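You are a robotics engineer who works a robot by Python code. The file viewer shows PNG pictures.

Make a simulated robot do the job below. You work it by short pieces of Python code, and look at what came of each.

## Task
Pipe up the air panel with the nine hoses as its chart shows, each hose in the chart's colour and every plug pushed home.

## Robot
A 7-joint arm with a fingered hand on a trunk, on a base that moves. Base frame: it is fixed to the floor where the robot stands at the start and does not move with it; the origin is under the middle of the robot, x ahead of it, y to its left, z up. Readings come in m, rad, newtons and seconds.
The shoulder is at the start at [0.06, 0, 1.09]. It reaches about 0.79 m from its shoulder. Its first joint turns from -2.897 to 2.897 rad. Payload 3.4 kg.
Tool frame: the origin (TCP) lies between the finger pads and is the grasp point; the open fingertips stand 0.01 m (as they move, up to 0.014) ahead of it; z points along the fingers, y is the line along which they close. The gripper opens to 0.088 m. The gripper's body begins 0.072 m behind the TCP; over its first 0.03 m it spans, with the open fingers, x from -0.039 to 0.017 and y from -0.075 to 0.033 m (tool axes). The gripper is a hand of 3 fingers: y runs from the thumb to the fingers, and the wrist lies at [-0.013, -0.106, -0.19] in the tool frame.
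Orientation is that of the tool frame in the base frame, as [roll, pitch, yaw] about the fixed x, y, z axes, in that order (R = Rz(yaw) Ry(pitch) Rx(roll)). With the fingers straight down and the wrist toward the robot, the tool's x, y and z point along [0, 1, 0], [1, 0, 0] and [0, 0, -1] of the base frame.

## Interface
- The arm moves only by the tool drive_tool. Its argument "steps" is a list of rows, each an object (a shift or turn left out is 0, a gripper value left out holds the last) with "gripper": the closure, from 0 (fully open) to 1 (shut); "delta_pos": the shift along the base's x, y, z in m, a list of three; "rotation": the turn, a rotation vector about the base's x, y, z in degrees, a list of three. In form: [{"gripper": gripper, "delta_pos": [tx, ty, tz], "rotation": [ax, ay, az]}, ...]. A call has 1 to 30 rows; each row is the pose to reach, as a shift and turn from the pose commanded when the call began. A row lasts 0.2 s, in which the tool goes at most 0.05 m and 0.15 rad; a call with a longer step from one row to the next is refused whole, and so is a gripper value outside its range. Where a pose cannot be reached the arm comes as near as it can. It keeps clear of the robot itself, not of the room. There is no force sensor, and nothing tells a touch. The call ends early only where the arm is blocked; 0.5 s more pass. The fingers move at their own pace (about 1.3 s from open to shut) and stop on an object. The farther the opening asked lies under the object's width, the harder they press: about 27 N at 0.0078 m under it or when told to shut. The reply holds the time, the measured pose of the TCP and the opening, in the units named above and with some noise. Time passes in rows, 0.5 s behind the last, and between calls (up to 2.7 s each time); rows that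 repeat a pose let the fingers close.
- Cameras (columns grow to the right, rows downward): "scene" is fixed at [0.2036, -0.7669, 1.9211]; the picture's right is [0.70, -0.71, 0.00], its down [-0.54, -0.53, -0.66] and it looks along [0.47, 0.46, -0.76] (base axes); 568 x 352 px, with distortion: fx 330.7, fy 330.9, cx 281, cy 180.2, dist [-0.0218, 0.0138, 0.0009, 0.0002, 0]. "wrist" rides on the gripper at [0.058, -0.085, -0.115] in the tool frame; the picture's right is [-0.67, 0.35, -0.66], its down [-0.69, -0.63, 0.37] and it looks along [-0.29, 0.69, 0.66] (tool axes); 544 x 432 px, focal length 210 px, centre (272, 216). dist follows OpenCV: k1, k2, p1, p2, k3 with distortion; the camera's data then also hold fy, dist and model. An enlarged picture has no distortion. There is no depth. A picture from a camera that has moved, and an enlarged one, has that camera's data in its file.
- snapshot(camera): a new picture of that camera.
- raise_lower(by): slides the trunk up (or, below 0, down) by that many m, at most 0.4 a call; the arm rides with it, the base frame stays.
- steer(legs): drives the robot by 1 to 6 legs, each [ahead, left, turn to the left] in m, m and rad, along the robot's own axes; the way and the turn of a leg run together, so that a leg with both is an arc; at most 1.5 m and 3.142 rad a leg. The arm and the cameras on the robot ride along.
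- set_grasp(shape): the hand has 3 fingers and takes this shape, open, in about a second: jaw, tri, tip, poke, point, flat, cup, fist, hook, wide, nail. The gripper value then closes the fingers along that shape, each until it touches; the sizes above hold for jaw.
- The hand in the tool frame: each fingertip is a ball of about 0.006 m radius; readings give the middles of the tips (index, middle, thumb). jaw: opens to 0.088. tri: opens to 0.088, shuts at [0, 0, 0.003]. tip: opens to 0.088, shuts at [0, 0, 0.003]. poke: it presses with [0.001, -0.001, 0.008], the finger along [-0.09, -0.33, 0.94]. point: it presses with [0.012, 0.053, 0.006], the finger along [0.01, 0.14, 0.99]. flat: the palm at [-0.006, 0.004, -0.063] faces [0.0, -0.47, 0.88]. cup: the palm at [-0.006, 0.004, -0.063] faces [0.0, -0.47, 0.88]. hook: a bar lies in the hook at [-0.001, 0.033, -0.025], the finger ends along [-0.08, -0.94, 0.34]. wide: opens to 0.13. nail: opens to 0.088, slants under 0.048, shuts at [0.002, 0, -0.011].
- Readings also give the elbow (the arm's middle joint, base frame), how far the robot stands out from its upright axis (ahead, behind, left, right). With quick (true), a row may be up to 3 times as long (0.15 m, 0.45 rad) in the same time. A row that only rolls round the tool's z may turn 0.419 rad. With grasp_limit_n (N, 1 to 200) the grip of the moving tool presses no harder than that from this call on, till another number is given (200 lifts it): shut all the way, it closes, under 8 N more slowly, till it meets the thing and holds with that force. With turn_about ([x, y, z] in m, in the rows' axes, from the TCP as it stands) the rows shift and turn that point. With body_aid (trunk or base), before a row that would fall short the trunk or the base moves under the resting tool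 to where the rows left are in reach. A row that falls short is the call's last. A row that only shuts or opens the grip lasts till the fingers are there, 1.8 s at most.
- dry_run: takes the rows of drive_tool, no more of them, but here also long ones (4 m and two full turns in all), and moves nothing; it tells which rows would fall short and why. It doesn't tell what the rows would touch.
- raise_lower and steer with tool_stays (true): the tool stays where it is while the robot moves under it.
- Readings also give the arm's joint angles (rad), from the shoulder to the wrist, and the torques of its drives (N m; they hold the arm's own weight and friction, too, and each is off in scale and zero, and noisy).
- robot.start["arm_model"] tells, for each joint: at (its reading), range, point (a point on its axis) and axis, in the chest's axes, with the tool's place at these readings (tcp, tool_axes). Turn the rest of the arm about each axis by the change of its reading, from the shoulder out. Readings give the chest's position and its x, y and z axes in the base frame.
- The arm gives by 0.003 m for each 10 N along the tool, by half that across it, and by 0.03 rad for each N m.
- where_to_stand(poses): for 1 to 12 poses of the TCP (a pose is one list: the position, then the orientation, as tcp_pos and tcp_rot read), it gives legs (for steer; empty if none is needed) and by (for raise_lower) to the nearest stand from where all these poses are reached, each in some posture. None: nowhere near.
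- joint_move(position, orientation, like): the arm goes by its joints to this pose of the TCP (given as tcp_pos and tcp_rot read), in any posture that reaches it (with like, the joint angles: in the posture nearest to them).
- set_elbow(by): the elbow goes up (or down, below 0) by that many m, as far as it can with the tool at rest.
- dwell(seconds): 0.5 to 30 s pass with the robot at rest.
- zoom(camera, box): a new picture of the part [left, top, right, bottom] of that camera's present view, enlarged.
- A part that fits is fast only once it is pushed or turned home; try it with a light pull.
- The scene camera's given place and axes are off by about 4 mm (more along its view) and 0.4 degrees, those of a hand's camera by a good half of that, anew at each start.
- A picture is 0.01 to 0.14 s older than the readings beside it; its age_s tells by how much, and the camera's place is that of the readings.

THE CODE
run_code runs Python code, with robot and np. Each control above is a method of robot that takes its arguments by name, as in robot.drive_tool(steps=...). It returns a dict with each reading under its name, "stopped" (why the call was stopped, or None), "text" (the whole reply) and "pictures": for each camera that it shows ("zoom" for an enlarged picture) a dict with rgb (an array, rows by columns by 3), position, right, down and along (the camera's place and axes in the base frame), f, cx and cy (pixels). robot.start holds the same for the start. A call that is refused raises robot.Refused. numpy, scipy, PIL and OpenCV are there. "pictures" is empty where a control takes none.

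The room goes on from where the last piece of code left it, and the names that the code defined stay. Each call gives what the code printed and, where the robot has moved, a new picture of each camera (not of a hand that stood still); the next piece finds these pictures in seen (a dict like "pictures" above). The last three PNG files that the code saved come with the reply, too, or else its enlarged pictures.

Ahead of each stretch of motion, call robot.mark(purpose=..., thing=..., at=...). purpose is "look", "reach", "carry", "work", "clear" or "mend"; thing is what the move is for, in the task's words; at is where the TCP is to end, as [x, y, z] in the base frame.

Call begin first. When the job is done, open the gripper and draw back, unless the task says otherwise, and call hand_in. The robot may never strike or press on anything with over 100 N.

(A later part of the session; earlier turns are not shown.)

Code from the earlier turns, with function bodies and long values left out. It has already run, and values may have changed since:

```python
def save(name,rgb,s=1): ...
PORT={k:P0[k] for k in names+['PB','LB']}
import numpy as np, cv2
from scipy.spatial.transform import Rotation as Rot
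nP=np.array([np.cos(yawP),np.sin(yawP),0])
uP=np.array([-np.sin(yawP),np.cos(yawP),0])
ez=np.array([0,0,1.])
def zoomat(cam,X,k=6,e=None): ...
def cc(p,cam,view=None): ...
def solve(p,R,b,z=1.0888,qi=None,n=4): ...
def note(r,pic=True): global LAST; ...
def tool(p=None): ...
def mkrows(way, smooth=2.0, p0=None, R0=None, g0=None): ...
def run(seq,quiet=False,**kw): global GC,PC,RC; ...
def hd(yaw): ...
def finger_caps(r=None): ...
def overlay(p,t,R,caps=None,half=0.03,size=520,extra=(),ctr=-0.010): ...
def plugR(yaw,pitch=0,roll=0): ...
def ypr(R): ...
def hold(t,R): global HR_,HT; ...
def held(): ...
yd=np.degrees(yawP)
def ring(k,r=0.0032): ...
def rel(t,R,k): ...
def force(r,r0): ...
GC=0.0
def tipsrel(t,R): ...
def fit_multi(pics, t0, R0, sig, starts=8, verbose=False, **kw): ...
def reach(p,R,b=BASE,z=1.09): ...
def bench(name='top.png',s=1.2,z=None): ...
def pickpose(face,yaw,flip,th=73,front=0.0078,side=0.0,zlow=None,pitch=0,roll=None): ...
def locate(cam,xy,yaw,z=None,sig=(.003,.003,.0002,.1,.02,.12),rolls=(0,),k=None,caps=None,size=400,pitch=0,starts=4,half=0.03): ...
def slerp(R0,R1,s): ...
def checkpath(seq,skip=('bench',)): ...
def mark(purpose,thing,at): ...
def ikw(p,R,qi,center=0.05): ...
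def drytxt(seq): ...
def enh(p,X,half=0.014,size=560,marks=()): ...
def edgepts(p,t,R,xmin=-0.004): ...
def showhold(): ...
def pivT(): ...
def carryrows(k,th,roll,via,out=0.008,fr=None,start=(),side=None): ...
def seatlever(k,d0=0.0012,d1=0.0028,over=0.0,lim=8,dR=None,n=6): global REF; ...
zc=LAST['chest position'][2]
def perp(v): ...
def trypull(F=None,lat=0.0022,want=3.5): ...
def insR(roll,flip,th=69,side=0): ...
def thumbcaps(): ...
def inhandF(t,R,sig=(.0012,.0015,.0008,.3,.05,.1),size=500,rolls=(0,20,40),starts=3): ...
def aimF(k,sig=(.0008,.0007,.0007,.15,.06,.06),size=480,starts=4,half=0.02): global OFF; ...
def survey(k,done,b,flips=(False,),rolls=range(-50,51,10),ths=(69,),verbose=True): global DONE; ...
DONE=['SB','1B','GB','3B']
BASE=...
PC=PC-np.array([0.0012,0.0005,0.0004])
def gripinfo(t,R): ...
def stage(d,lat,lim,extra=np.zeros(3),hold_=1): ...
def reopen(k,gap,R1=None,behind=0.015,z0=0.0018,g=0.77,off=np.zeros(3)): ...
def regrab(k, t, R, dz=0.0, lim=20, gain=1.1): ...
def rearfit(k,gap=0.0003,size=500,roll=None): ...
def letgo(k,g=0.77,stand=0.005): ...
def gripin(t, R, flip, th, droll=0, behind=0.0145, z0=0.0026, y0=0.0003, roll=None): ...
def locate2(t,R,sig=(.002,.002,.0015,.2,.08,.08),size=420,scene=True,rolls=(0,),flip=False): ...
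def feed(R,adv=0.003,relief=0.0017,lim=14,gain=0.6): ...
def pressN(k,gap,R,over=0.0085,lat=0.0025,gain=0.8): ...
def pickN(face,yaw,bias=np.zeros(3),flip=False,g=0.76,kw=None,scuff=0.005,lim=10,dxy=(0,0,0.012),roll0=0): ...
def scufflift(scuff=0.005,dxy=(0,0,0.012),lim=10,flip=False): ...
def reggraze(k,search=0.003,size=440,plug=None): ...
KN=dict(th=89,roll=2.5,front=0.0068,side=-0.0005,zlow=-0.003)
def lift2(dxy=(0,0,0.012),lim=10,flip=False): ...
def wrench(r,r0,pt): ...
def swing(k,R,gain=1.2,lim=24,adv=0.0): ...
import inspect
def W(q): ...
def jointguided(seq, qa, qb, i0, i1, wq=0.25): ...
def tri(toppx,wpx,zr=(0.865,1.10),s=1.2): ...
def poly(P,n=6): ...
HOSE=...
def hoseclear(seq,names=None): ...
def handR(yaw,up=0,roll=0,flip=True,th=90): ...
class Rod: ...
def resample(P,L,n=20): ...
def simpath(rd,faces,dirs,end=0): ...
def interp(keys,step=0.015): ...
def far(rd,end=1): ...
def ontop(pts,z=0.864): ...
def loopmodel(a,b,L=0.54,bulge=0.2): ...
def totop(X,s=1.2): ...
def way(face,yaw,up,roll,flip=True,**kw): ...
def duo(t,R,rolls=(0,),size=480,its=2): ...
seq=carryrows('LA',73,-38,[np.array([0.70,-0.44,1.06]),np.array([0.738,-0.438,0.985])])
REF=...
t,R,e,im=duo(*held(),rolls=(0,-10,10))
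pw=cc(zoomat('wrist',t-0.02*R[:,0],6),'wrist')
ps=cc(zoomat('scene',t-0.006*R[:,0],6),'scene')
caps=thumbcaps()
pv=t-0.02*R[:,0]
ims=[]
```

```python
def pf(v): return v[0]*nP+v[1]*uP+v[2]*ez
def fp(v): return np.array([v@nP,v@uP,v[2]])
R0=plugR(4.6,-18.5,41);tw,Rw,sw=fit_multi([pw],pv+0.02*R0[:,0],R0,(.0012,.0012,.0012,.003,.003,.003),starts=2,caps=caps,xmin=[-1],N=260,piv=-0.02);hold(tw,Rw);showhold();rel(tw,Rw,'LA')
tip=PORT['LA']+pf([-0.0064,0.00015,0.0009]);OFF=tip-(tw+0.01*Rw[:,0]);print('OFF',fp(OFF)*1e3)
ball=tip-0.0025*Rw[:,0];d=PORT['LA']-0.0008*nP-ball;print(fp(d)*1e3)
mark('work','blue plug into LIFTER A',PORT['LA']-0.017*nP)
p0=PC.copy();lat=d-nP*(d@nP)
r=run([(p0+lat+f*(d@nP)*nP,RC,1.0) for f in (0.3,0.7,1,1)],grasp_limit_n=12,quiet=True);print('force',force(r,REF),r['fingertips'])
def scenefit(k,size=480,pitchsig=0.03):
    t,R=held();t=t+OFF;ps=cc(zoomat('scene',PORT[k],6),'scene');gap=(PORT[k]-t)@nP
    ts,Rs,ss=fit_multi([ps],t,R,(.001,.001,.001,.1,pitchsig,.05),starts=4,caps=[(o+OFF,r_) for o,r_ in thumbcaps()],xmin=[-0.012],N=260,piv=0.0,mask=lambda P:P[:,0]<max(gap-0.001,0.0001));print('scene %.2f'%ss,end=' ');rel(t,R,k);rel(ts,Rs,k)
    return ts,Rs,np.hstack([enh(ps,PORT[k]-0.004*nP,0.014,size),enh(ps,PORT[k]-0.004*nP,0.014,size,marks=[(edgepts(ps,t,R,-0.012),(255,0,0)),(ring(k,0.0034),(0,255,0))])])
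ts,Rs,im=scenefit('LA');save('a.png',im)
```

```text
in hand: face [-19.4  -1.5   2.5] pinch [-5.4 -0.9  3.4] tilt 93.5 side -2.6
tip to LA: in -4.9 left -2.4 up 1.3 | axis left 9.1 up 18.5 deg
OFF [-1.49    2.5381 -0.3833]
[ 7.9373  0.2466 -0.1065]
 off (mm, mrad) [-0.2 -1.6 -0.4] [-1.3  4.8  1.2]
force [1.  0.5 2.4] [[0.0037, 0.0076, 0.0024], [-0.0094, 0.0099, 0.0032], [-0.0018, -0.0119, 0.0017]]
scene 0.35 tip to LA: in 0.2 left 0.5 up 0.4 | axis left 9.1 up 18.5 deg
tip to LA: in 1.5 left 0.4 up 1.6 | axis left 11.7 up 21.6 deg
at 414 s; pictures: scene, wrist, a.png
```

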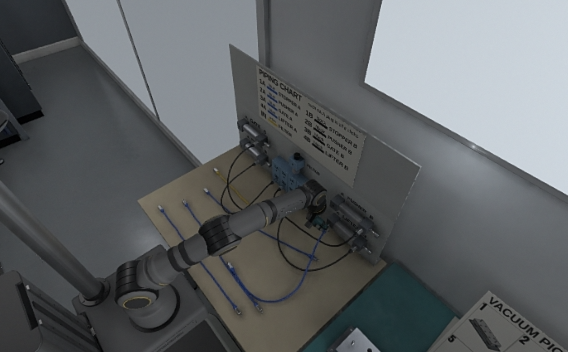

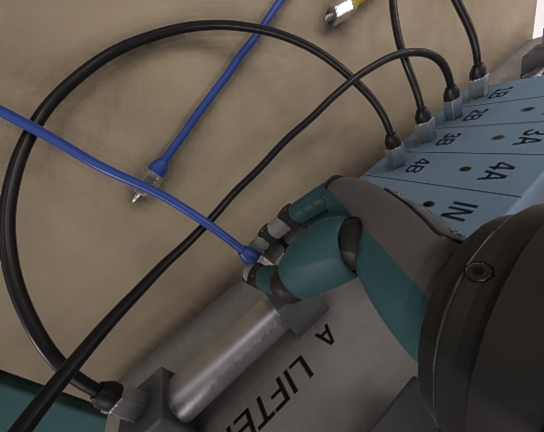

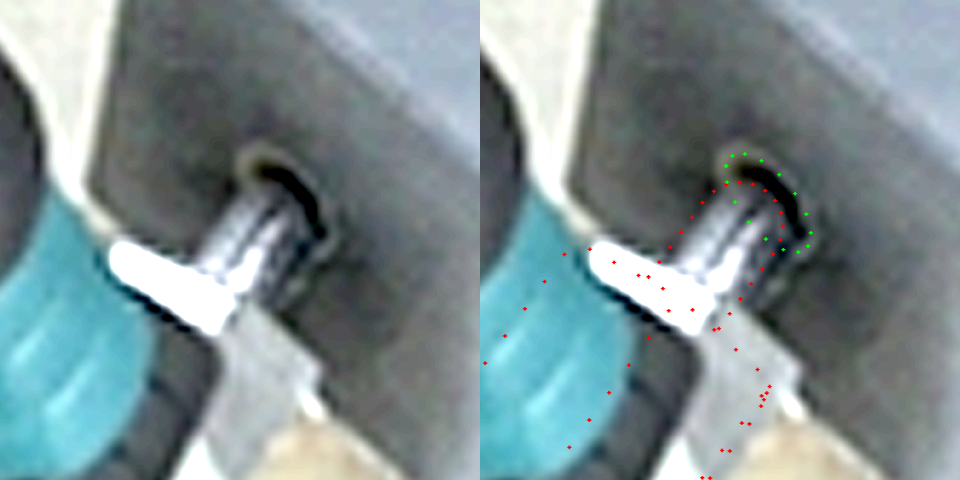

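```python
OFF=OFF+pf([0.0008,-0.0005,0.0005]);OFF0=OFF.copy()
r=seatlever('LA',d0=0.0006,d1=0.0016,over=2.0,lim=8)
print(LAST['fingertips'],force(LAST,REF))
ts,Rs,im=scenefit('LA',pitchsig=0.08)
t,R=held();tw,Rw,imw=inhandF(t,R,size=480,rolls=(0,));tipsrel(tw,Rw);rel(tw+OFF,Rw,'LA');save('a.png',np.hstack([im,imw]))
```

```text
t 415.7 stopped None tcp [0.766, -0.4362, 0.9496] open 0.009 tips [[0.0046, 0.0085, 0.003], [-0.0094, 0.0099, 0.0032], [-0.0008, -0.0116, 0.0016]] 
 q [0.433, 0.991, 0.503, 0.918, -0.422, 1.07, -1.758] tau [0.51, -15.99, 2.45, -5.99, -0.25, -0.88, -0.1] elbow [0.4156, -0.3525, 1.2052] trunk [-0.563, 0.027]
 off (mm, mrad) [ 1.  -0.5  1.3] [1.2 4.7 2.7]
[[0.0046, 0.0085, 0.003], [-0.0094, 0.0099, 0.0032], [-0.0008, -0.0116, 0.0016]] [ 0.5 -1.6  1.9]
scene 0.41 tip to LA: in 5.2 left 1.7 up 2.6 | axis left -0.0 up 0.0 deg
tip to LA: in 3.6 left 1.1 up 1.7 | axis left -1.0 up 1.4 deg
score 0.59 [ 0.7844 -0.4418  0.9473] [-5.7  0.1 38.2]
in hand: face [-17.6  -0.3  11. ] pinch [-4.2 -0.6  6.8] tilt 72.6 side 1.1
tips on plug [[-23.4, 7.9, -4.9], [-10.0, 11.3, -2.4], [-19.1, -6.2, 9.9]]
tip to LA: in 4.6 left 0.6 up 1.8 | axis left -0.6 up -0.1 deg
at 416 s; pictures: scene, wrist, a.png
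```

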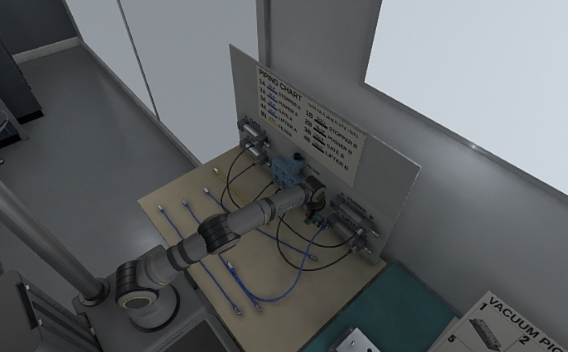

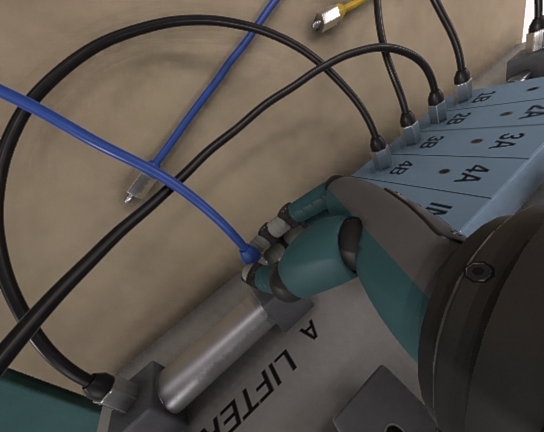

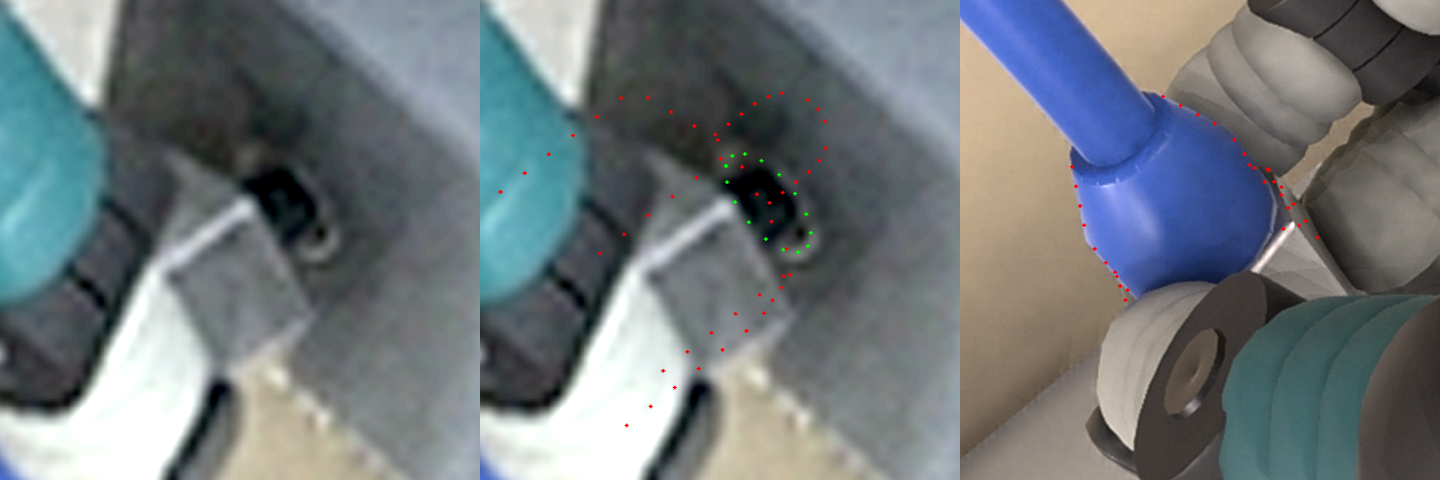

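```python
def portfit(k,gap,R0=None,size=480,rolls=(0,),sig=(.0015,.0002,.0002,.15,.07,.07),half=0.016):
    R0=plugR(yd,0,ypr(held()[1])[2]) if R0 is None else R0;ps=cc(zoomat('scene',PORT[k],6),'scene')
    ts,Rs,ss=fit_multi([ps],PORT[k]-gap*R0[:,0],R0,sig,starts=6,caps=[(o+OFF,r_) for o,r_ in thumbcaps()] if GC>0.9 else None,xmin=[-0.021],N=260,piv=min(gap+0.001,0.0075),rolls=np.radians(rolls),mask=lambda P:P[:,0]<max(gap-0.002,0.0001))
    print('scene %.2f gap %.1f roll %.0f'%(ss,(PORT[k]-ts)@nP*1e3,ypr(Rs)[2]),end=' ');rel(ts,Rs,k)
    return ts,Rs,enh(ps,PORT[k]-0.008*nP,half,size,marks=[(edgepts(ps,ts,Rs,-0.021),(255,0,0)),(ring(k,0.0034),(0,255,0))])
ts,Rs,im=portfit('LA',0.0062,rolls=(0,8,-8),size=640);save('a.png',im)
```

```text
scene 0.36 gap 5.7 roll 38 tip to LA: in 4.3 left -0.2 up 0.1 | axis left -2.7 up 1.2 deg
at 416 s; pictures: a.png
```

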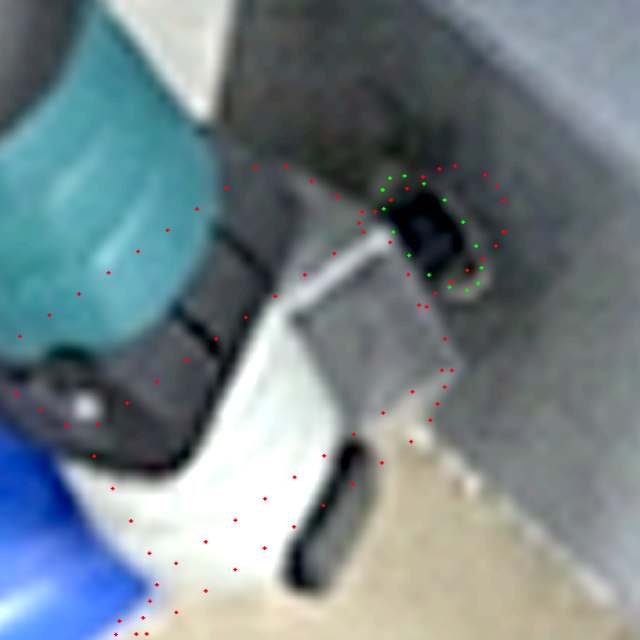

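```python
r=stage(0.0062,0.0008,20,extra=pf([0,-0.0008,0.0002]))
ts,Rs,im=portfit('LA',0.003,R0=Rs,size=560)
t,R=held();tw,Rw,imw=inhandF(t,R,size=560,rolls=(0,));tipsrel(tw,Rw);rel(tw+OFF,Rw,'LA');save('a.png',np.hstack([im,imw]))
```

```text
off (mm, mrad) [ 1.5 -0.5  1.4] [-0.   2.1  0.8]
force [ 1.8 -2.8 -1.2] [[0.0111, 0.0073, 0.0026], [-0.0085, 0.0113, 0.0028], [0.001, -0.0093, 0.0011]]
scene 0.38 gap 2.8 roll 48 tip to LA: in 7.2 left -0.1 up 0.1 | axis left -0.2 up 1.3 deg
score 0.61 [ 0.7873 -0.4427  0.9491] [-1.9 -5.9 32.6]
in hand: face [-14.3  -0.2   8.7] pinch [-0.5 -0.4  6.2] tilt 79.7 side 0.5
tips on plug [[-26.0, 7.0, -3.7], [-6.7, 12.0, -3.5], [-16.5, -4.1, 9.2]]
tip to LA: in 7.5 left 0.7 up 4.6 | axis left 3.1 up 5.9 deg
at 417 s; pictures: scene, wrist, a.png
```

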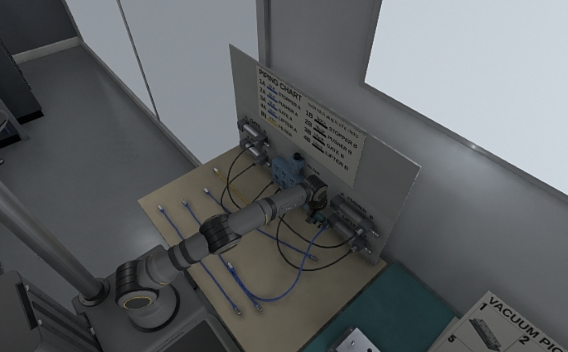

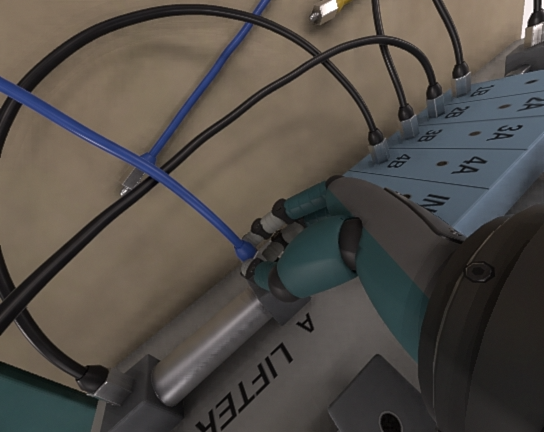

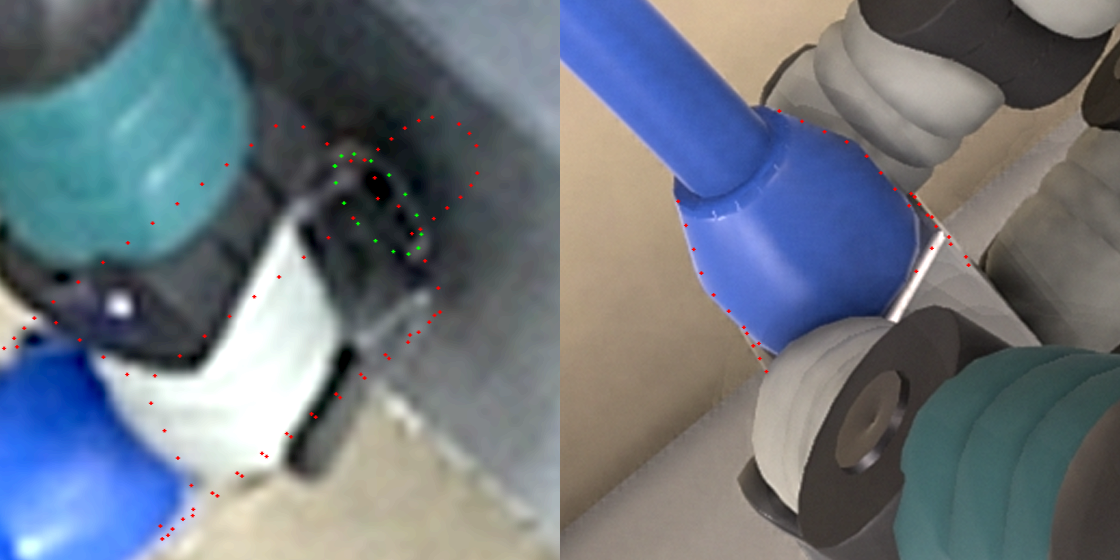

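```python
r=stage(0.007,0.002,200,extra=0.0012*perp(RC[:,2]))
ts,Rs,im=portfit('LA',0.001,R0=plugR(yd,0,42),size=560)
t,R=held();tw,Rw,imw=inhandF(t+0.002*(-nP),plugR(yd,0,40),size=560,rolls=(0,));tipsrel(tw,Rw);rel(tw+OFF,Rw,'LA');save('a.png',np.hstack([im,imw]))
```

```text
off (mm, mrad) [-3.6  3.4 -0.1] [ 5.3 14.5  5.9]
force [13.6 -5.5  3.8] [[0.0059, 0.0086, 0.0038], [-0.0094, 0.0112, 0.0027], [0.0005, -0.0084, 0.0011]]
scene 0.37 gap 1.9 roll 51 tip to LA: in 8.0 left -0.4 up -0.5 | axis left -1.6 up -3.1 deg
score 0.49 [ 0.7886 -0.441   0.947 ] [-5.2  2.2 35.6]
in hand: face [-13.9   0.6   8.8] pinch [-0.6  0.   4.4] tilt 71.6 side 2.3
tips on plug [[-20.0, 6.0, -6.6], [-5.8, 11.2, -3.2], [-16.4, -4.9, 7.3]]
tip to LA: in 8.7 left 1.9 up 1.0 | axis left -0.2 up -2.2 deg
at 418 s; pictures: scene, wrist, a.png
```

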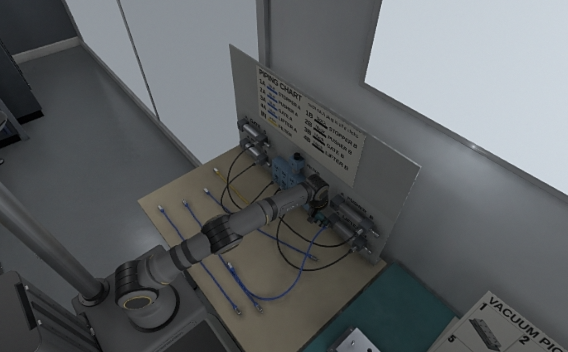

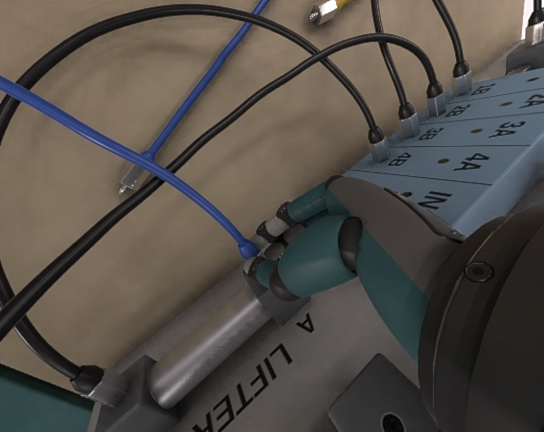

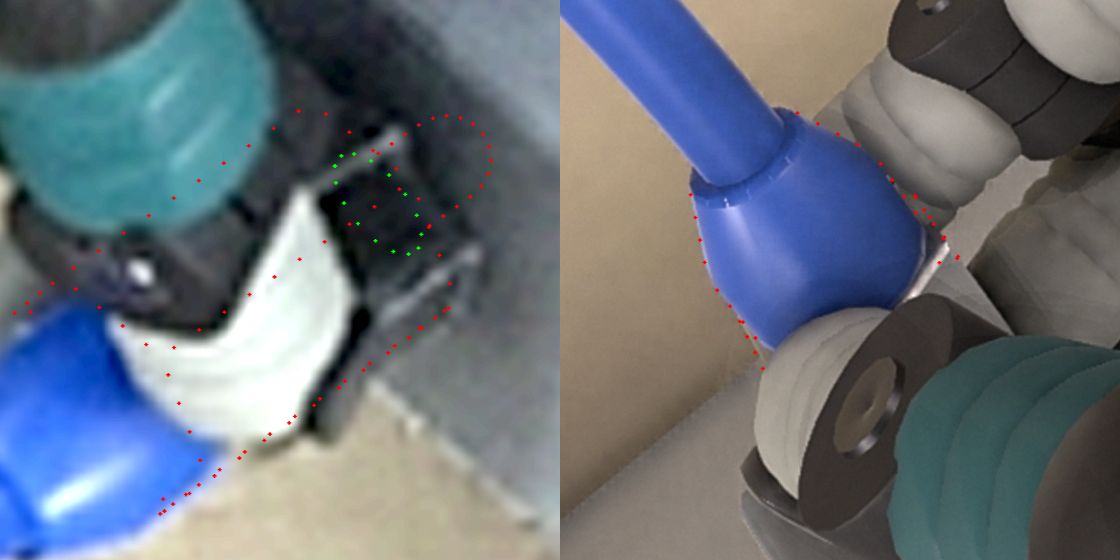

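```python
ts,Rs,im0=portfit('LA',0.0,R0=plugR(yd,0,42),size=520,sig=(.0005,.0002,.0002,.15,.03,.03),rolls=(0,15,30,45))
r=trypull(lat=0.0028,want=6)
ts,Rs,im=portfit('LA',0.0,R0=Rs,size=520,sig=(.0005,.0002,.0002,.1,.03,.03));save('a.png',np.hstack([im0,im]))
```

```text
scene 0.34 gap -0.3 roll 40 tip to LA: in 10.3 left 0.0 up -0.1 | axis left 0.2 up -1.0 deg
 off (mm, mrad) [ 3.7  0.1 -0.1] [2.4 1.3 4. ]
pull [-5.1 -2.6  0.5]
scene 0.33 gap -0.0 roll 38 tip to LA: in 10.0 left 0.1 up -0.1 | axis left 0.4 up -0.5 deg
at 419 s; pictures: scene, wrist, a.png
```

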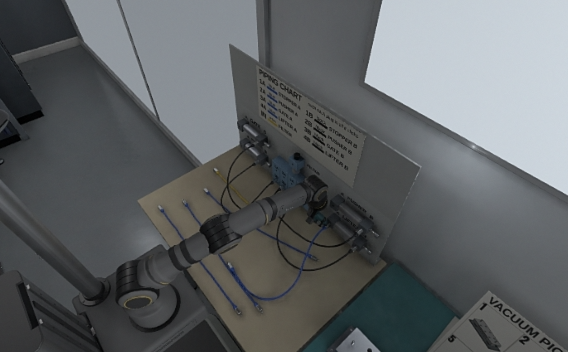

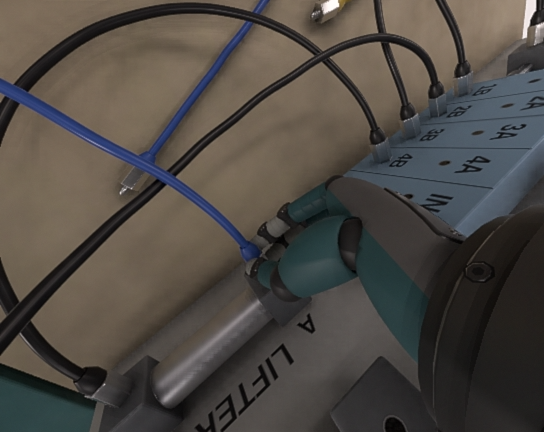

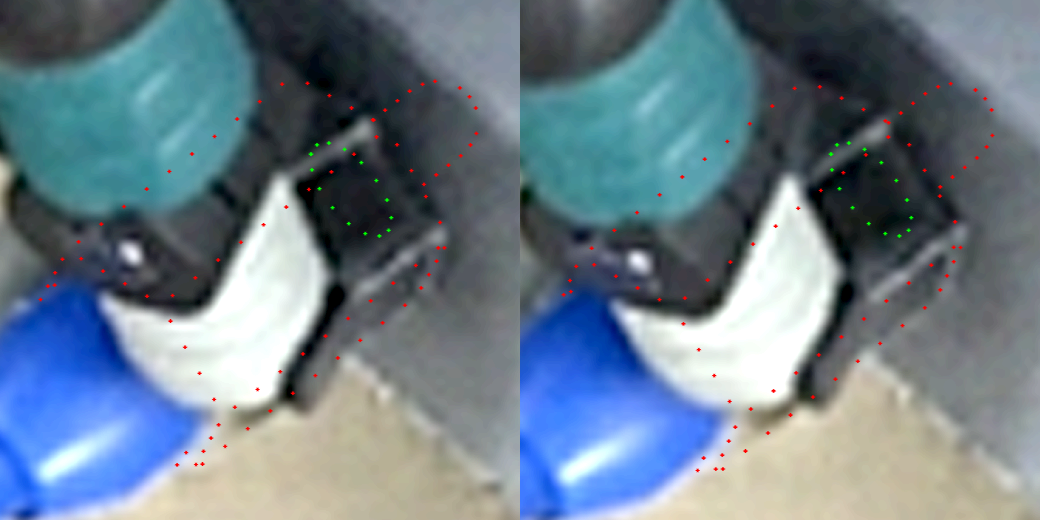

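```python
DONE.append('LA');bench()
survey('4A',DONE,BASE,flips=(False,True),rolls=range(-60,61,10),ths=(69,75))
```

```text
4A N 69 -30 [('cam-Grod', 16.6), ('cam-plate', 20.7)] reach 0.546 q7 2.10 
4A N 69 -20 [('cam-plate', 20.7), ('palm-filter', 24.7)] reach 0.540 q7 2.05 
4A N 69 -10 [('cam-plate', 20.7), ('thumb-knob', 24.8)] reach 0.534 q7 1.93 
4A N 69 0 [('cam-filter', 19.2), ('cam-plate', 20.7)] reach 0.529 q7 1.86 
4A N 69 10 [('cam-knob', 6.7), ('cam-filter', 15.9)] reach 0.525 q7 1.87 
4A N 69 20 [('cam-knob', 9.6), ('cam-plate', 20.7)] reach 0.522 q7 1.80 
4A N 69 30 [('cam-knob', 19.2), ('cam-plate', 20.7)] reach 0.520 q7 1.72 
4A N 69 40 [('cam-plate', 20.7), ('palm-valve', 23.1)] reach 0.519 q7 1.64 
4A N 69 50 [('cam-plate', 20.7), ('palm-valve', 22.2)] reach 0.520 q7 1.55 
4A N 69 60 [('finger-plug4B', 18.8), ('cam-plate', 20.7)] reach 0.522 q7 1.48 
4A N 75 -30 [('cam-plate', 5.1), ('palm-filter', 16.3)] reach 0.565 q7 1.88 
4A N 75 -20 [('cam-plate', 5.1), ('palm-filter', 16.6)] reach 0.559 q7 1.84 
4A N 75 -10 [('cam-plate', 5.1), ('palm-filter', 18.2)] reach 0.553 q7 1.87 
4A N 75 0 [('cam-plate', 5.1), ('stalk-filter', 14.7)] reach 0.548 q7 1.82 
4A N 75 10 [('cam-knob', 4.3), ('cam-plate', 5.1)] reach 0.544 q7 1.81 
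4A N 75 20 [('cam-plate', 5.1), ('cam-knob', 6.6)] reach 0.541 q7 1.75 
4A N 75 30 [('cam-plate', 5.1), ('cam-knob', 16.5)] reach 0.539 q7 1.67 
4A N 75 40 [('cam-plate', 5.1), ('palm-valve', 16.0)] reach 0.539 q7 1.60 
4A N 75 50 [('cam-plate', 5.1), ('palm-valve', 14.3)] reach 0.539 q7 1.53 
4A N 75 60 [('cam-plate', 5.1), ('palm-valve', 14.4)] reach 0.542 q7 1.47 
4A F 69 -60 [('palm-valve', 2.5), ('palm-filter', 10.3)] reach 0.554 q7 -1.49 
4A F 69 -50 [('palm-valve', 2.7), ('palm-filter', 7.9)] reach 0.550 q7 -1.54 
4A F 69 -40 [('palm-valve', 7.6), ('palm-filter', 7.9)] reach 0.547 q7 -1.60 
4A F 69 -30 [('palm-filter', 7.9), ('palm-knob', 9.5)] reach 0.545 q7 -1.67 
4A F 69 -20 [('palm-filter', 6.9), ('palm-knob', 9.5)] reach 0.544 q7 -1.74 
4A F 69 -10 [('palm-filter', 3.8), ('palm-knob', 9.7)] reach 0.545 q7 -1.82 
4A F 69 0 [('palm-filter', 3.8), ('finger-knob', 14.3)] reach 0.547 q7 -1.89 
4A F 69 10 [('palm-filter', 11.9), ('finger-knob', 13.3)] reach 0.550 q7 -1.95 
4A F 69 20 [('finger-knob', 10.9), ('palm-filter', 24.0)] reach 0.555 q7 -2.01 
4A F 69 30 [('finger-knob', 12.4), ('flange-PA', 18.9)] reach 0.560 q7 -2.05 
4A F 69 40 [('flange-PA', 15.4), ('palm-valve', 15.6)] reach 0.566 q7 -2.08
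at 419 s; pictures: top.png
```

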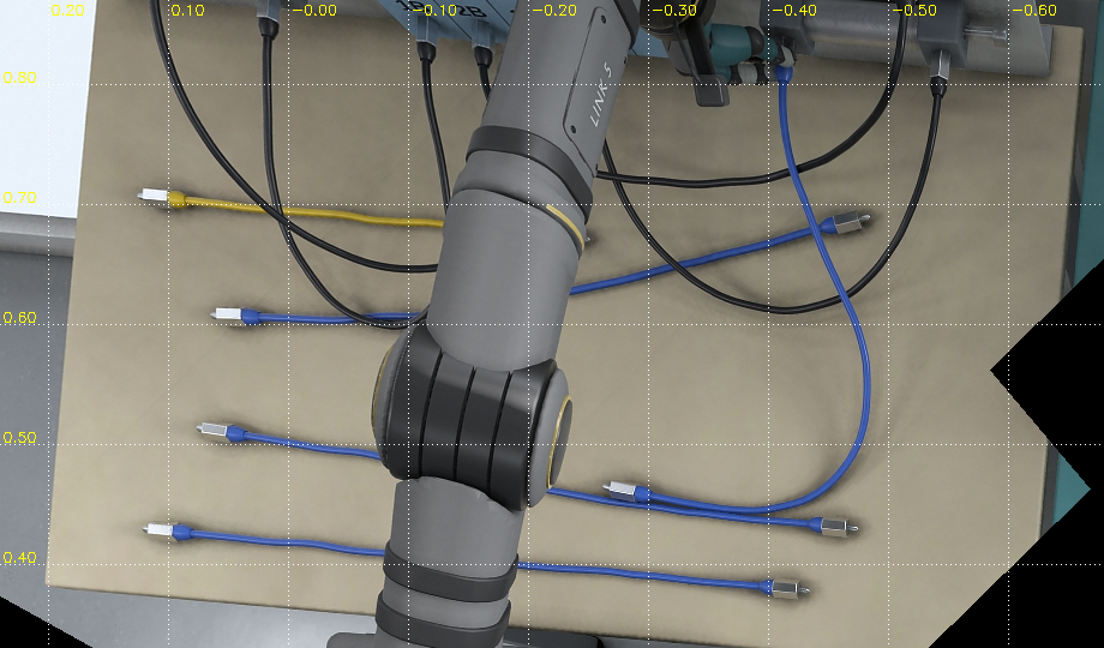

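```python
t,R,im=locate('scene',(0.462,-0.279),82,rolls=(0,15,-15),size=700,half=0.05);save('a.png',im);face,yaw=t.copy(),ypr(R)[0]
pg,Rg=pickpose(face,yaw,False,**KN)
for dz in (0,0.15,0.2,0.25,0.3):
    q,e=solve(pg,Rg,BASE,zc+dz);Rr=insR(0,False,70);p=PORT['4A']-nP*0.012-Rr@np.array([0,0,0.003])
    print(dz,'%.3f'%reach(pg,Rg,BASE,zc+dz),q.round(2),round(e,4),'4A %.3f'%reach(p+0.006*nP,Rr,BASE,zc+dz))
print(robot.where_to_stand(poses=[list(pg)+list(Rot.from_matrix(Rg).as_euler('xyz'))])['text'][:400])
print(LAST['text'])
```

```text
scene face [ 0.4619 -0.2716  0.8676] ypr [78.9  0.1 16.4] score 0.62
0 0.161 [ 0.14 -0.41  0.04  2.56 -0.49 -0.05  0.52] 0.3452 4A 0.532
0.15 0.237 [ 0.64  1.01  0.35  2.55  0.05 -0.95 -0.46] 0.0 4A 0.533
0.2 0.277 [ 0.58  1.23  0.27  2.39 -0.01 -1.01 -0.44] 0.0 4A 0.543
0.25 0.319 [ 0.52  1.42  0.21  2.22 -0.05 -1.04 -0.4 ] 0.0 4A 0.557
0.3 0.363 [ 0.09  1.56 -0.01  2.02 -0.01 -1.04  0.04] 0.0 4A 0.575
legs: [[-0.075, 0.0, 0.0]]
by: 0.0
t: 419.4
tcp_pos: [0.7718, -0.4377, 0.95]
tcp_rot: [-2.454, 0.25, -3.062]
opening: 0.0069
shape: jaw
fingertips: [[0.0055, 0.0078, 0.0039], [-0.0106, 0.0121, 0.0031], [-0.0005, -0.0083, 0.001]]
joint angles: [0.417, 1.021, 0.501, 0.859, -0.422, 1.091, -1.77]
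joint torques: [1.84, -14.78, 0.96, -4.21, -0.38, 0.28, 0.13]
elbow: [0.4214, -0.352, 1.1998]
joints allow a turn about the tool's z of: [2.094, -0.175]
trunk travel left (down, up): [-0.563, 0.027]
robot x, y, heading: [0.1491, -0.2461, -0.09]
stands out: [0.66, 0.265, 0.277, 0.262]
chest position: [0.1469, -0.2449, 1.0894]
chest axes: [[0.9962, -0.087, -0.0006], [0.087, 0.9962, -0.0005], [0.0006, 0.0004, 1.0]]
at 419 s; pictures: scene, wrist, a.png
```

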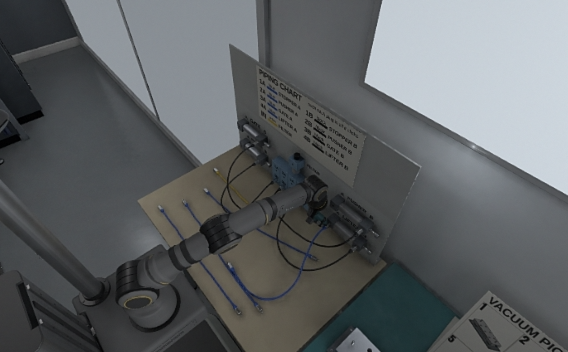

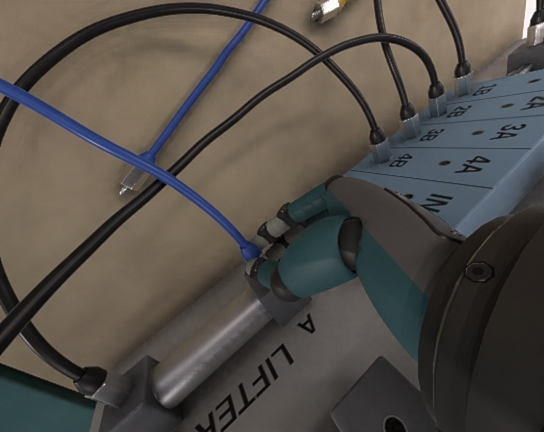

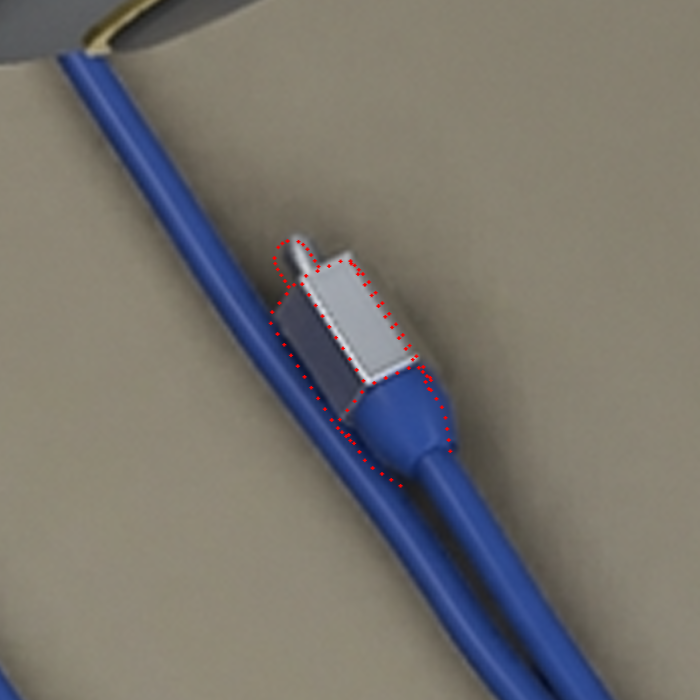

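```python
t,R,im=locate('scene',(0.4615,-0.281),81,rolls=(0,),sig=(.001,.001,.0002,.05,.02,.05),size=500,half=0.025);save('a.png',im);face,yaw=t.copy(),ypr(R)[0]
rd=Rod(resample([PORT['LA'],PORT['LA']-0.03*nP,(0.67,-0.44,0.96),(0.56,-0.49,0.91),(0.47,-0.46,0.87),(0.447,-0.39,0.865),(0.457,-0.30,0.8676),face],0.54)[0],0.54,0.14,0.6);HOSE['B1']=poly(rd.X[1:-4],4)
KF=dict(th=90,roll=-2.5,front=0.0055,side=-0.0005,zlow=-0.003)
pg,Rg=pickpose(face,78,True,**KF);ph=pg+0.035*ez
p1=PC+0.002*nP;p2=PC-0.045*RC[:,2]-0.006*nP
seq=[(p1,RC,0.76)]+mkrows([dict(p=p2,v=0.018),dict(p=np.array([0.66,-0.37,1.05]),R=slerp(RC,Rg,0.3)),dict(p=ph+np.array([0.02,-0.01,0.04]),R=slerp(RC,Rg,0.92)),dict(p=ph,R=Rg,v=0.022)],p0=p1,g0=0.76)
checkpath(seq[1:]);print(hoseclear(seq[3:]))
print(drytxt(seq+[(pg,Rg,0.76),(pg+np.array([0.02,0,0]),Rg,0.76)]))
q=np.array(LAST['joint angles'])
for p,Rr,g in seq[::2]: q,e=ikw(p,Rr,q,center=0.0);print(p.round(3),q.round(2),round(e,4))
```

```text
scene face [ 0.4632 -0.2714  0.8676] ypr [80.  -0.8  4.5] score 0.59
18 rows; least clearance (0, ('finger-LA', 10.3)) every row is in reach
(0.0359, 0, 'finger', 'B1')
every row is in reach
[ 0.77  -0.438  0.949] [ 0.42  1.01  0.5   0.88 -0.42  1.08 -1.76] 0.0
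[ 0.764 -0.428  0.961] [ 0.43  0.95  0.51  0.96 -0.42  1.07 -1.74] 0.0
[ 0.744 -0.408  0.987] [ 0.46  0.82  0.54  1.1  -0.39  1.08 -1.73] 0.0
[ 0.697 -0.386  1.023] [ 0.58  0.67  0.65  1.25 -0.3   1.22 -1.93] 0.0
[ 0.646 -0.364  1.04 ] [ 0.69  0.55  0.74  1.39 -0.22  1.35 -2.14] 0.0
[ 0.597 -0.344  1.013] [ 0.79  0.49  0.81  1.59 -0.17  1.37 -2.34] 0.0
[ 0.548 -0.324  0.984] [ 0.84  0.46  0.85  1.77 -0.17  1.39 -2.53] 0.0
[ 0.499 -0.304  0.954] [ 0.87  0.46  0.89  1.94 -0.2   1.39 -2.68] 0.0
[ 0.468 -0.29   0.921] [ 0.84  0.52  0.89  2.04 -0.26  1.35 -2.74] 0.0
[ 0.459 -0.286  0.903] [ 0.81  0.57  0.87  2.07 -0.3   1.33 -2.74] 0.0
at 419 s; pictures: scene, wrist, a.png
```

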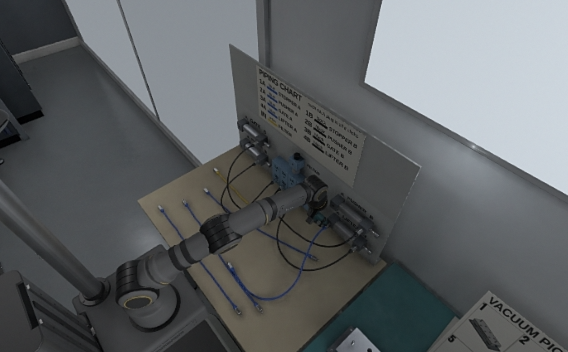

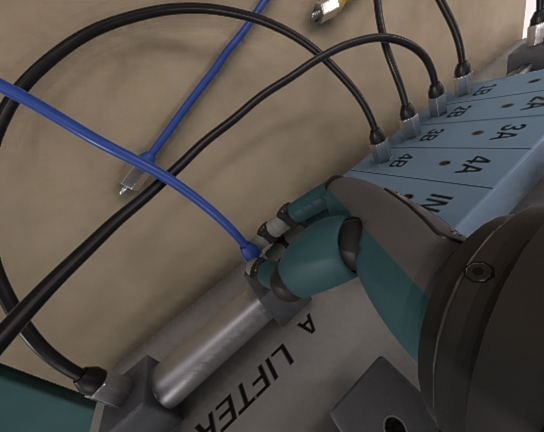

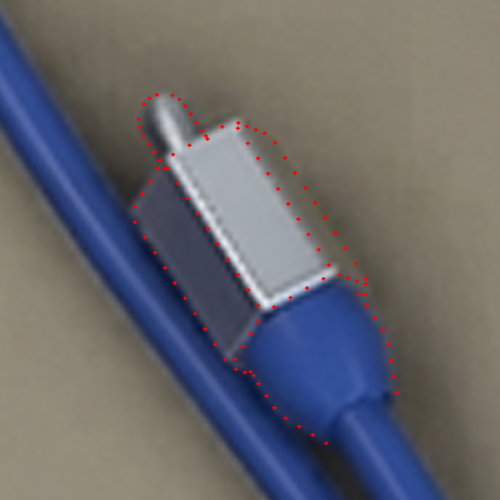

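```python
mark('clear','plug in LIFTER A',seq[4][0]);r=run([seq[0]]+seq[:5],quiet=True)
mark('reach','free plug of the blue hose for 4A',pg);r=run(seq[5:]);OFF=np.zeros(3)
t2,R2,im=locate('wrist',(face-0.01*hd(yaw))[:2],yaw,sig=(.002,.002,.0002,.05,.01,.08),caps=finger_caps(),size=520,half=0.025)
tp,Rt=tool();print('bias',(tp-PC)*1e3, 'face diff',(t2-face)*1e3)
ts,Rs,im2=portfit('LA',0.0,R0=plugR(yd,0,40),size=520,sig=(.001,.0002,.0002,.1,.03,.03),half=0.02);save('a.png',np.hstack([im,im2]))
```

```text
off (mm, mrad) [ 2.  -2.1  0.6] [-0.3 -5.8  0.6]
t 424.6 stopped None tcp [0.4611, -0.2873, 0.9037] open 0.0204 tips [[0.0052, 0.0155, 0.003], [-0.0101, 0.0157, 0.0034], [-0.0009, -0.0173, 0.0021]] 
 q [0.801, 0.576, 0.86, 2.051, -0.307, 1.335, -2.744] tau [0.06, -7.34, 2.49, -2.73, 0.15, 0.35, 0.08] elbow [0.3287, -0.3603, 1.2982] trunk [-0.563, 0.027]
 off (mm, mrad) [ 1.8 -2.8  0.1] [-1.6  2.1  0.9]
wrist face [ 0.4636 -0.2738  0.8676] ypr [79.  -0.1  8.9] score 0.70
bias [ 1.7852 -2.8137  0.1371] face diff [ 0.4164 -2.4771 -0.0182]
scene 0.40 gap -0.2 roll 35 tip to LA: in 10.2 left 0.4 up 0.2 | axis left 2.2 up 0.9 deg
at 425 s; pictures: scene, wrist, a.png
```

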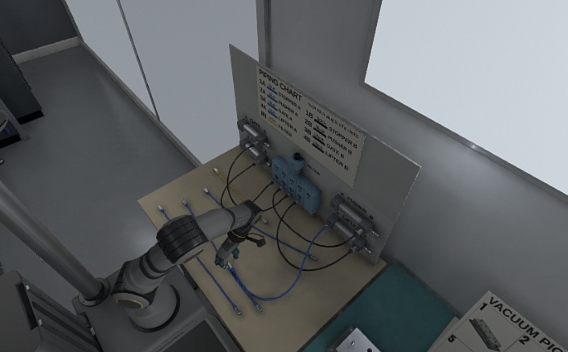

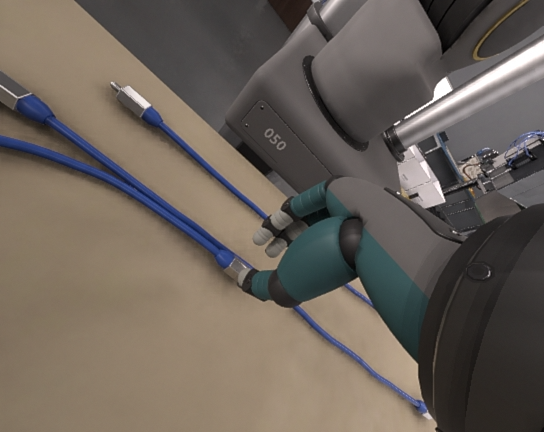

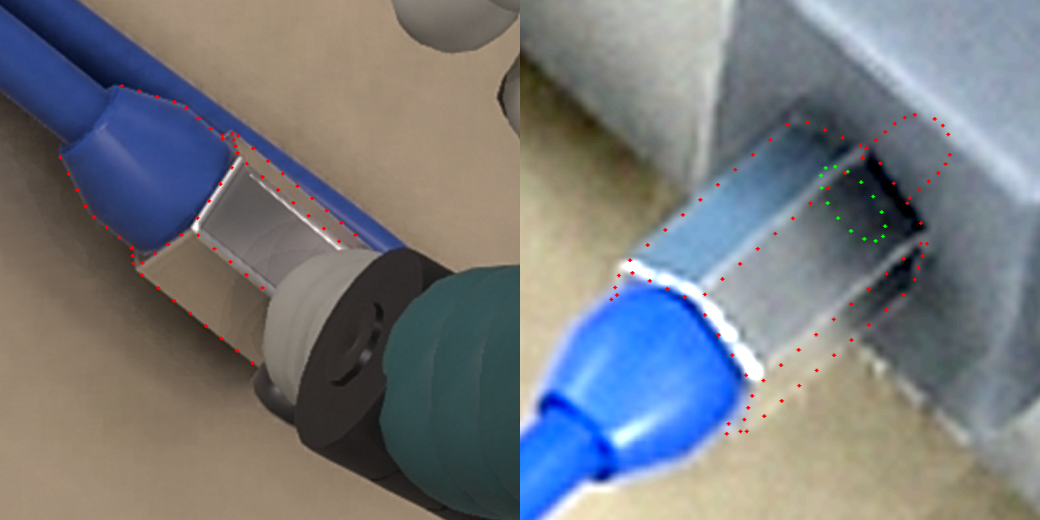

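```python
bias=tp-PC;bias[2]=0;face,yaw=t2.copy(),78.5
pg,Rg=pickpose(face,yaw,True,**KF);pg=pg-bias;side=hd(yaw-90)
seq=mkrows([dict(p=pg+0.0088*ez-0.001*side,R=Rg,v=0.010),dict(p=pg+0.0086*ez+0.021*side,v=0.007)],1.0);print(len(seq),drytxt(seq))
r=run(seq)
t2,R2,im=locate('wrist',(face-0.01*hd(yaw)+0.016*side)[:2],yaw,sig=(.002,.002,.0004,.1,.02,.2),caps=finger_caps(),size=620,half=0.03,rolls=(0,20,40));tipsrel(t2,R2);save('a.png',im)
```

```text
7 every row is in reach
t 426.5 stopped None tcp [0.479, -0.2917, 0.8769] open 0.0205 tips [[0.005, 0.0171, 0.0027], [-0.0101, 0.0157, 0.0034], [-0.0009, -0.0173, 0.0021]] 
 q [0.728, 0.702, 0.794, 1.963, -0.377, 1.316, -2.717] tau [0.05, -8.16, 2.53, -3.01, 0.03, 0.36, -0.01] elbow [0.3512, -0.37, 1.2735] trunk [-0.563, 0.027]
 off (mm, mrad) [ 1.  -1.4 -0.7] [-4.3  3.   0.5]
wrist face [ 0.4813 -0.2774  0.8675] ypr [67.3 -0.3  7.6] score 0.76
tips on plug [[-21.4, 11.7, 5.4], [-6.4, 13.2, 4.6], [-8.9, -20.8, 7.4]]
at 427 s; pictures: scene, wrist, a.png
```

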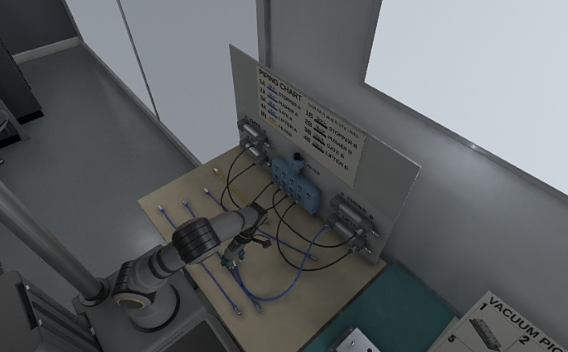

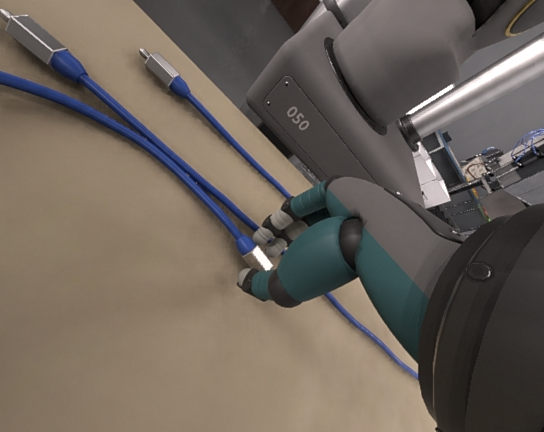

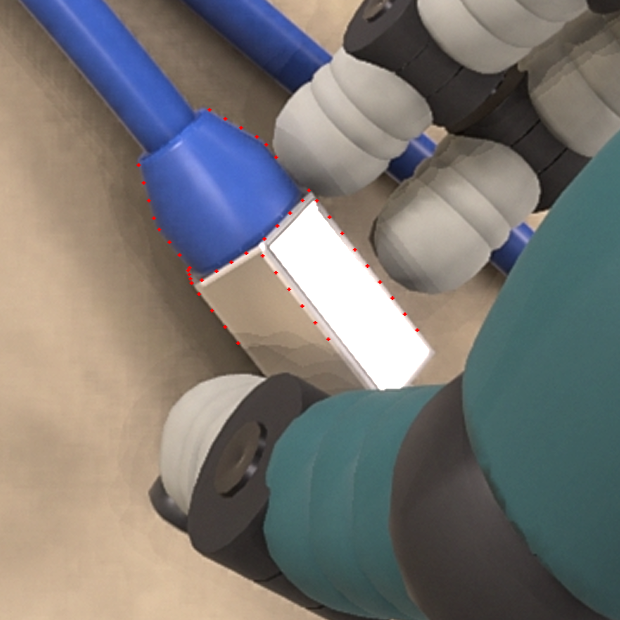

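```python
tp,Rt=tool();bias=(tp-PC+bias)/2;bias[2]=0;face,yaw=t2.copy(),66.0
pg,Rg=pickpose(face,yaw,True,**dict(KF,side=-0.003,front=0.006));pg=pg-bias;p0,R0=PC.copy(),RC.copy()
seq=[(p0+(pg-p0)*np.array([min(1,f*1.4),min(1,f*1.4),f]),slerp(R0,Rg,min(1,f*1.4)),0.76) for f in (0.35,0.7,1.0)]
r=run(seq+[(pg,Rg,1.0)],grasp_limit_n=10,quiet=True);print('open',r['opening'],r['fingertips'])
t3,R3,im=locate('wrist',(face-0.01*hd(yaw)+0.002*hd(yaw-90))[:2],yaw,sig=(.0015,.0015,.0003,.1,.03,.2),caps=thumbcaps(),size=560,half=0.02,rolls=(0,15,-15));tipsrel(t3,R3);gripinfo(t3,R3);save('a.png',im)
```

```text
off (mm, mrad) [-0.3 -0.9  2.1] [ 1.9  4.1 -3.1]
open 0.0101 [[0.0055, 0.009, 0.0055], [-0.0099, 0.0123, 0.0025], [0.0005, -0.0151, 0.003]]
wrist face [ 0.482  -0.2771  0.8676] ypr [67.6 -1.3 17.8] score 0.60
tips on plug [[-20.8, 10.2, -2.7], [-5.2, 13.1, -0.2], [-16.4, -14.0, 0.7]]
depth 4.2 flats off by 10
at 429 s; pictures: scene, wrist, a.png
```

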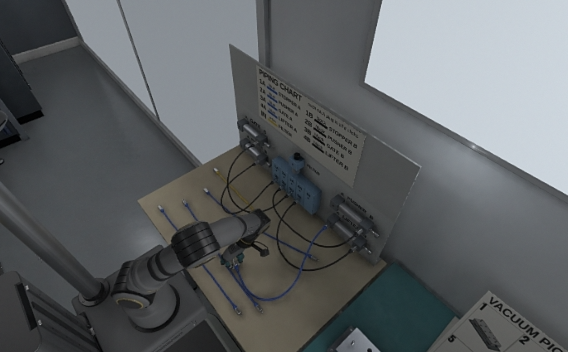

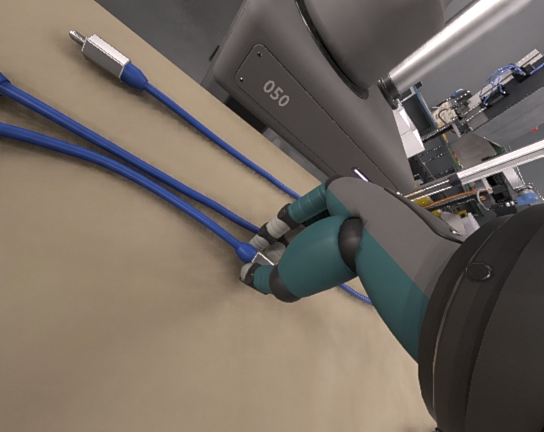

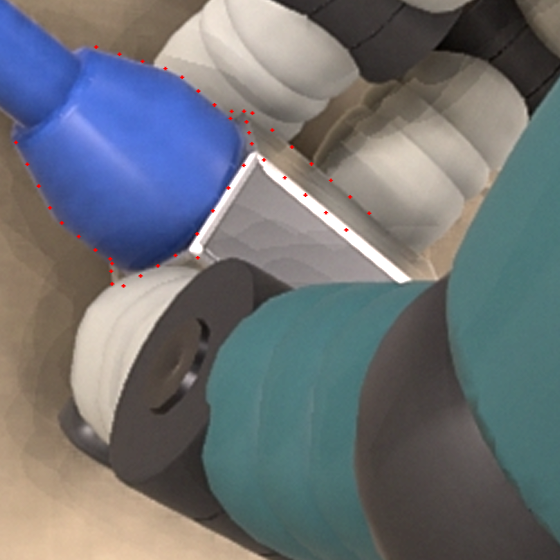

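```python
hold(t3,R3)
mark('carry','blue hose plug to 4A',PORT['4A']-0.017*nP)
t,R,im=lift2(dxy=(0.008,0.002,0.012),flip=True)
t,R,e,im2=duo(t,R,rolls=(0,),its=1,size=440);save('a.png',np.hstack([im,im2]))
```

```text
off (mm, mrad) [ 0.8 -1.  -1. ] [ 2.1 -4.4 -0.5]
open 0.0079 [[0.004, 0.0095, 0.0042], [-0.0093, 0.0096, 0.0033], [0.0, -0.0128, 0.0022]]
score 0.63 [ 0.4909 -0.2748  0.8869] [70.2  0.  17.6]
in hand: face [-15.8  -0.3   3.4] pinch [-1.8 -1.3  3.3] tilt 90.0 side 4.2
tips on plug [[-19.0, 11.1, -1.4], [-5.8, 10.3, -0.5], [-16.7, -11.3, 1.6]]
depth 3.3 flats off by 10
wrist 0.63 [70.4  0.3 17.6]
scene 0.65 [68.5 -0.9 19.8] [-0.8 -0.4 -0.4]
both 0.62 [69.9 -0.4 18.5]
in hand: face [-16.   -0.1   3.5] pinch [-2.  -1.1  3.6] tilt 90.4 side 3.9
tips on plug [[-19.3, 10.9, -1.1], [-6.0, 10.2, -0.3], [-16.8, -11.5, 1.9]]
depth 3.6 flats off by 9
at 430 s; pictures: scene, wrist, a.png
```

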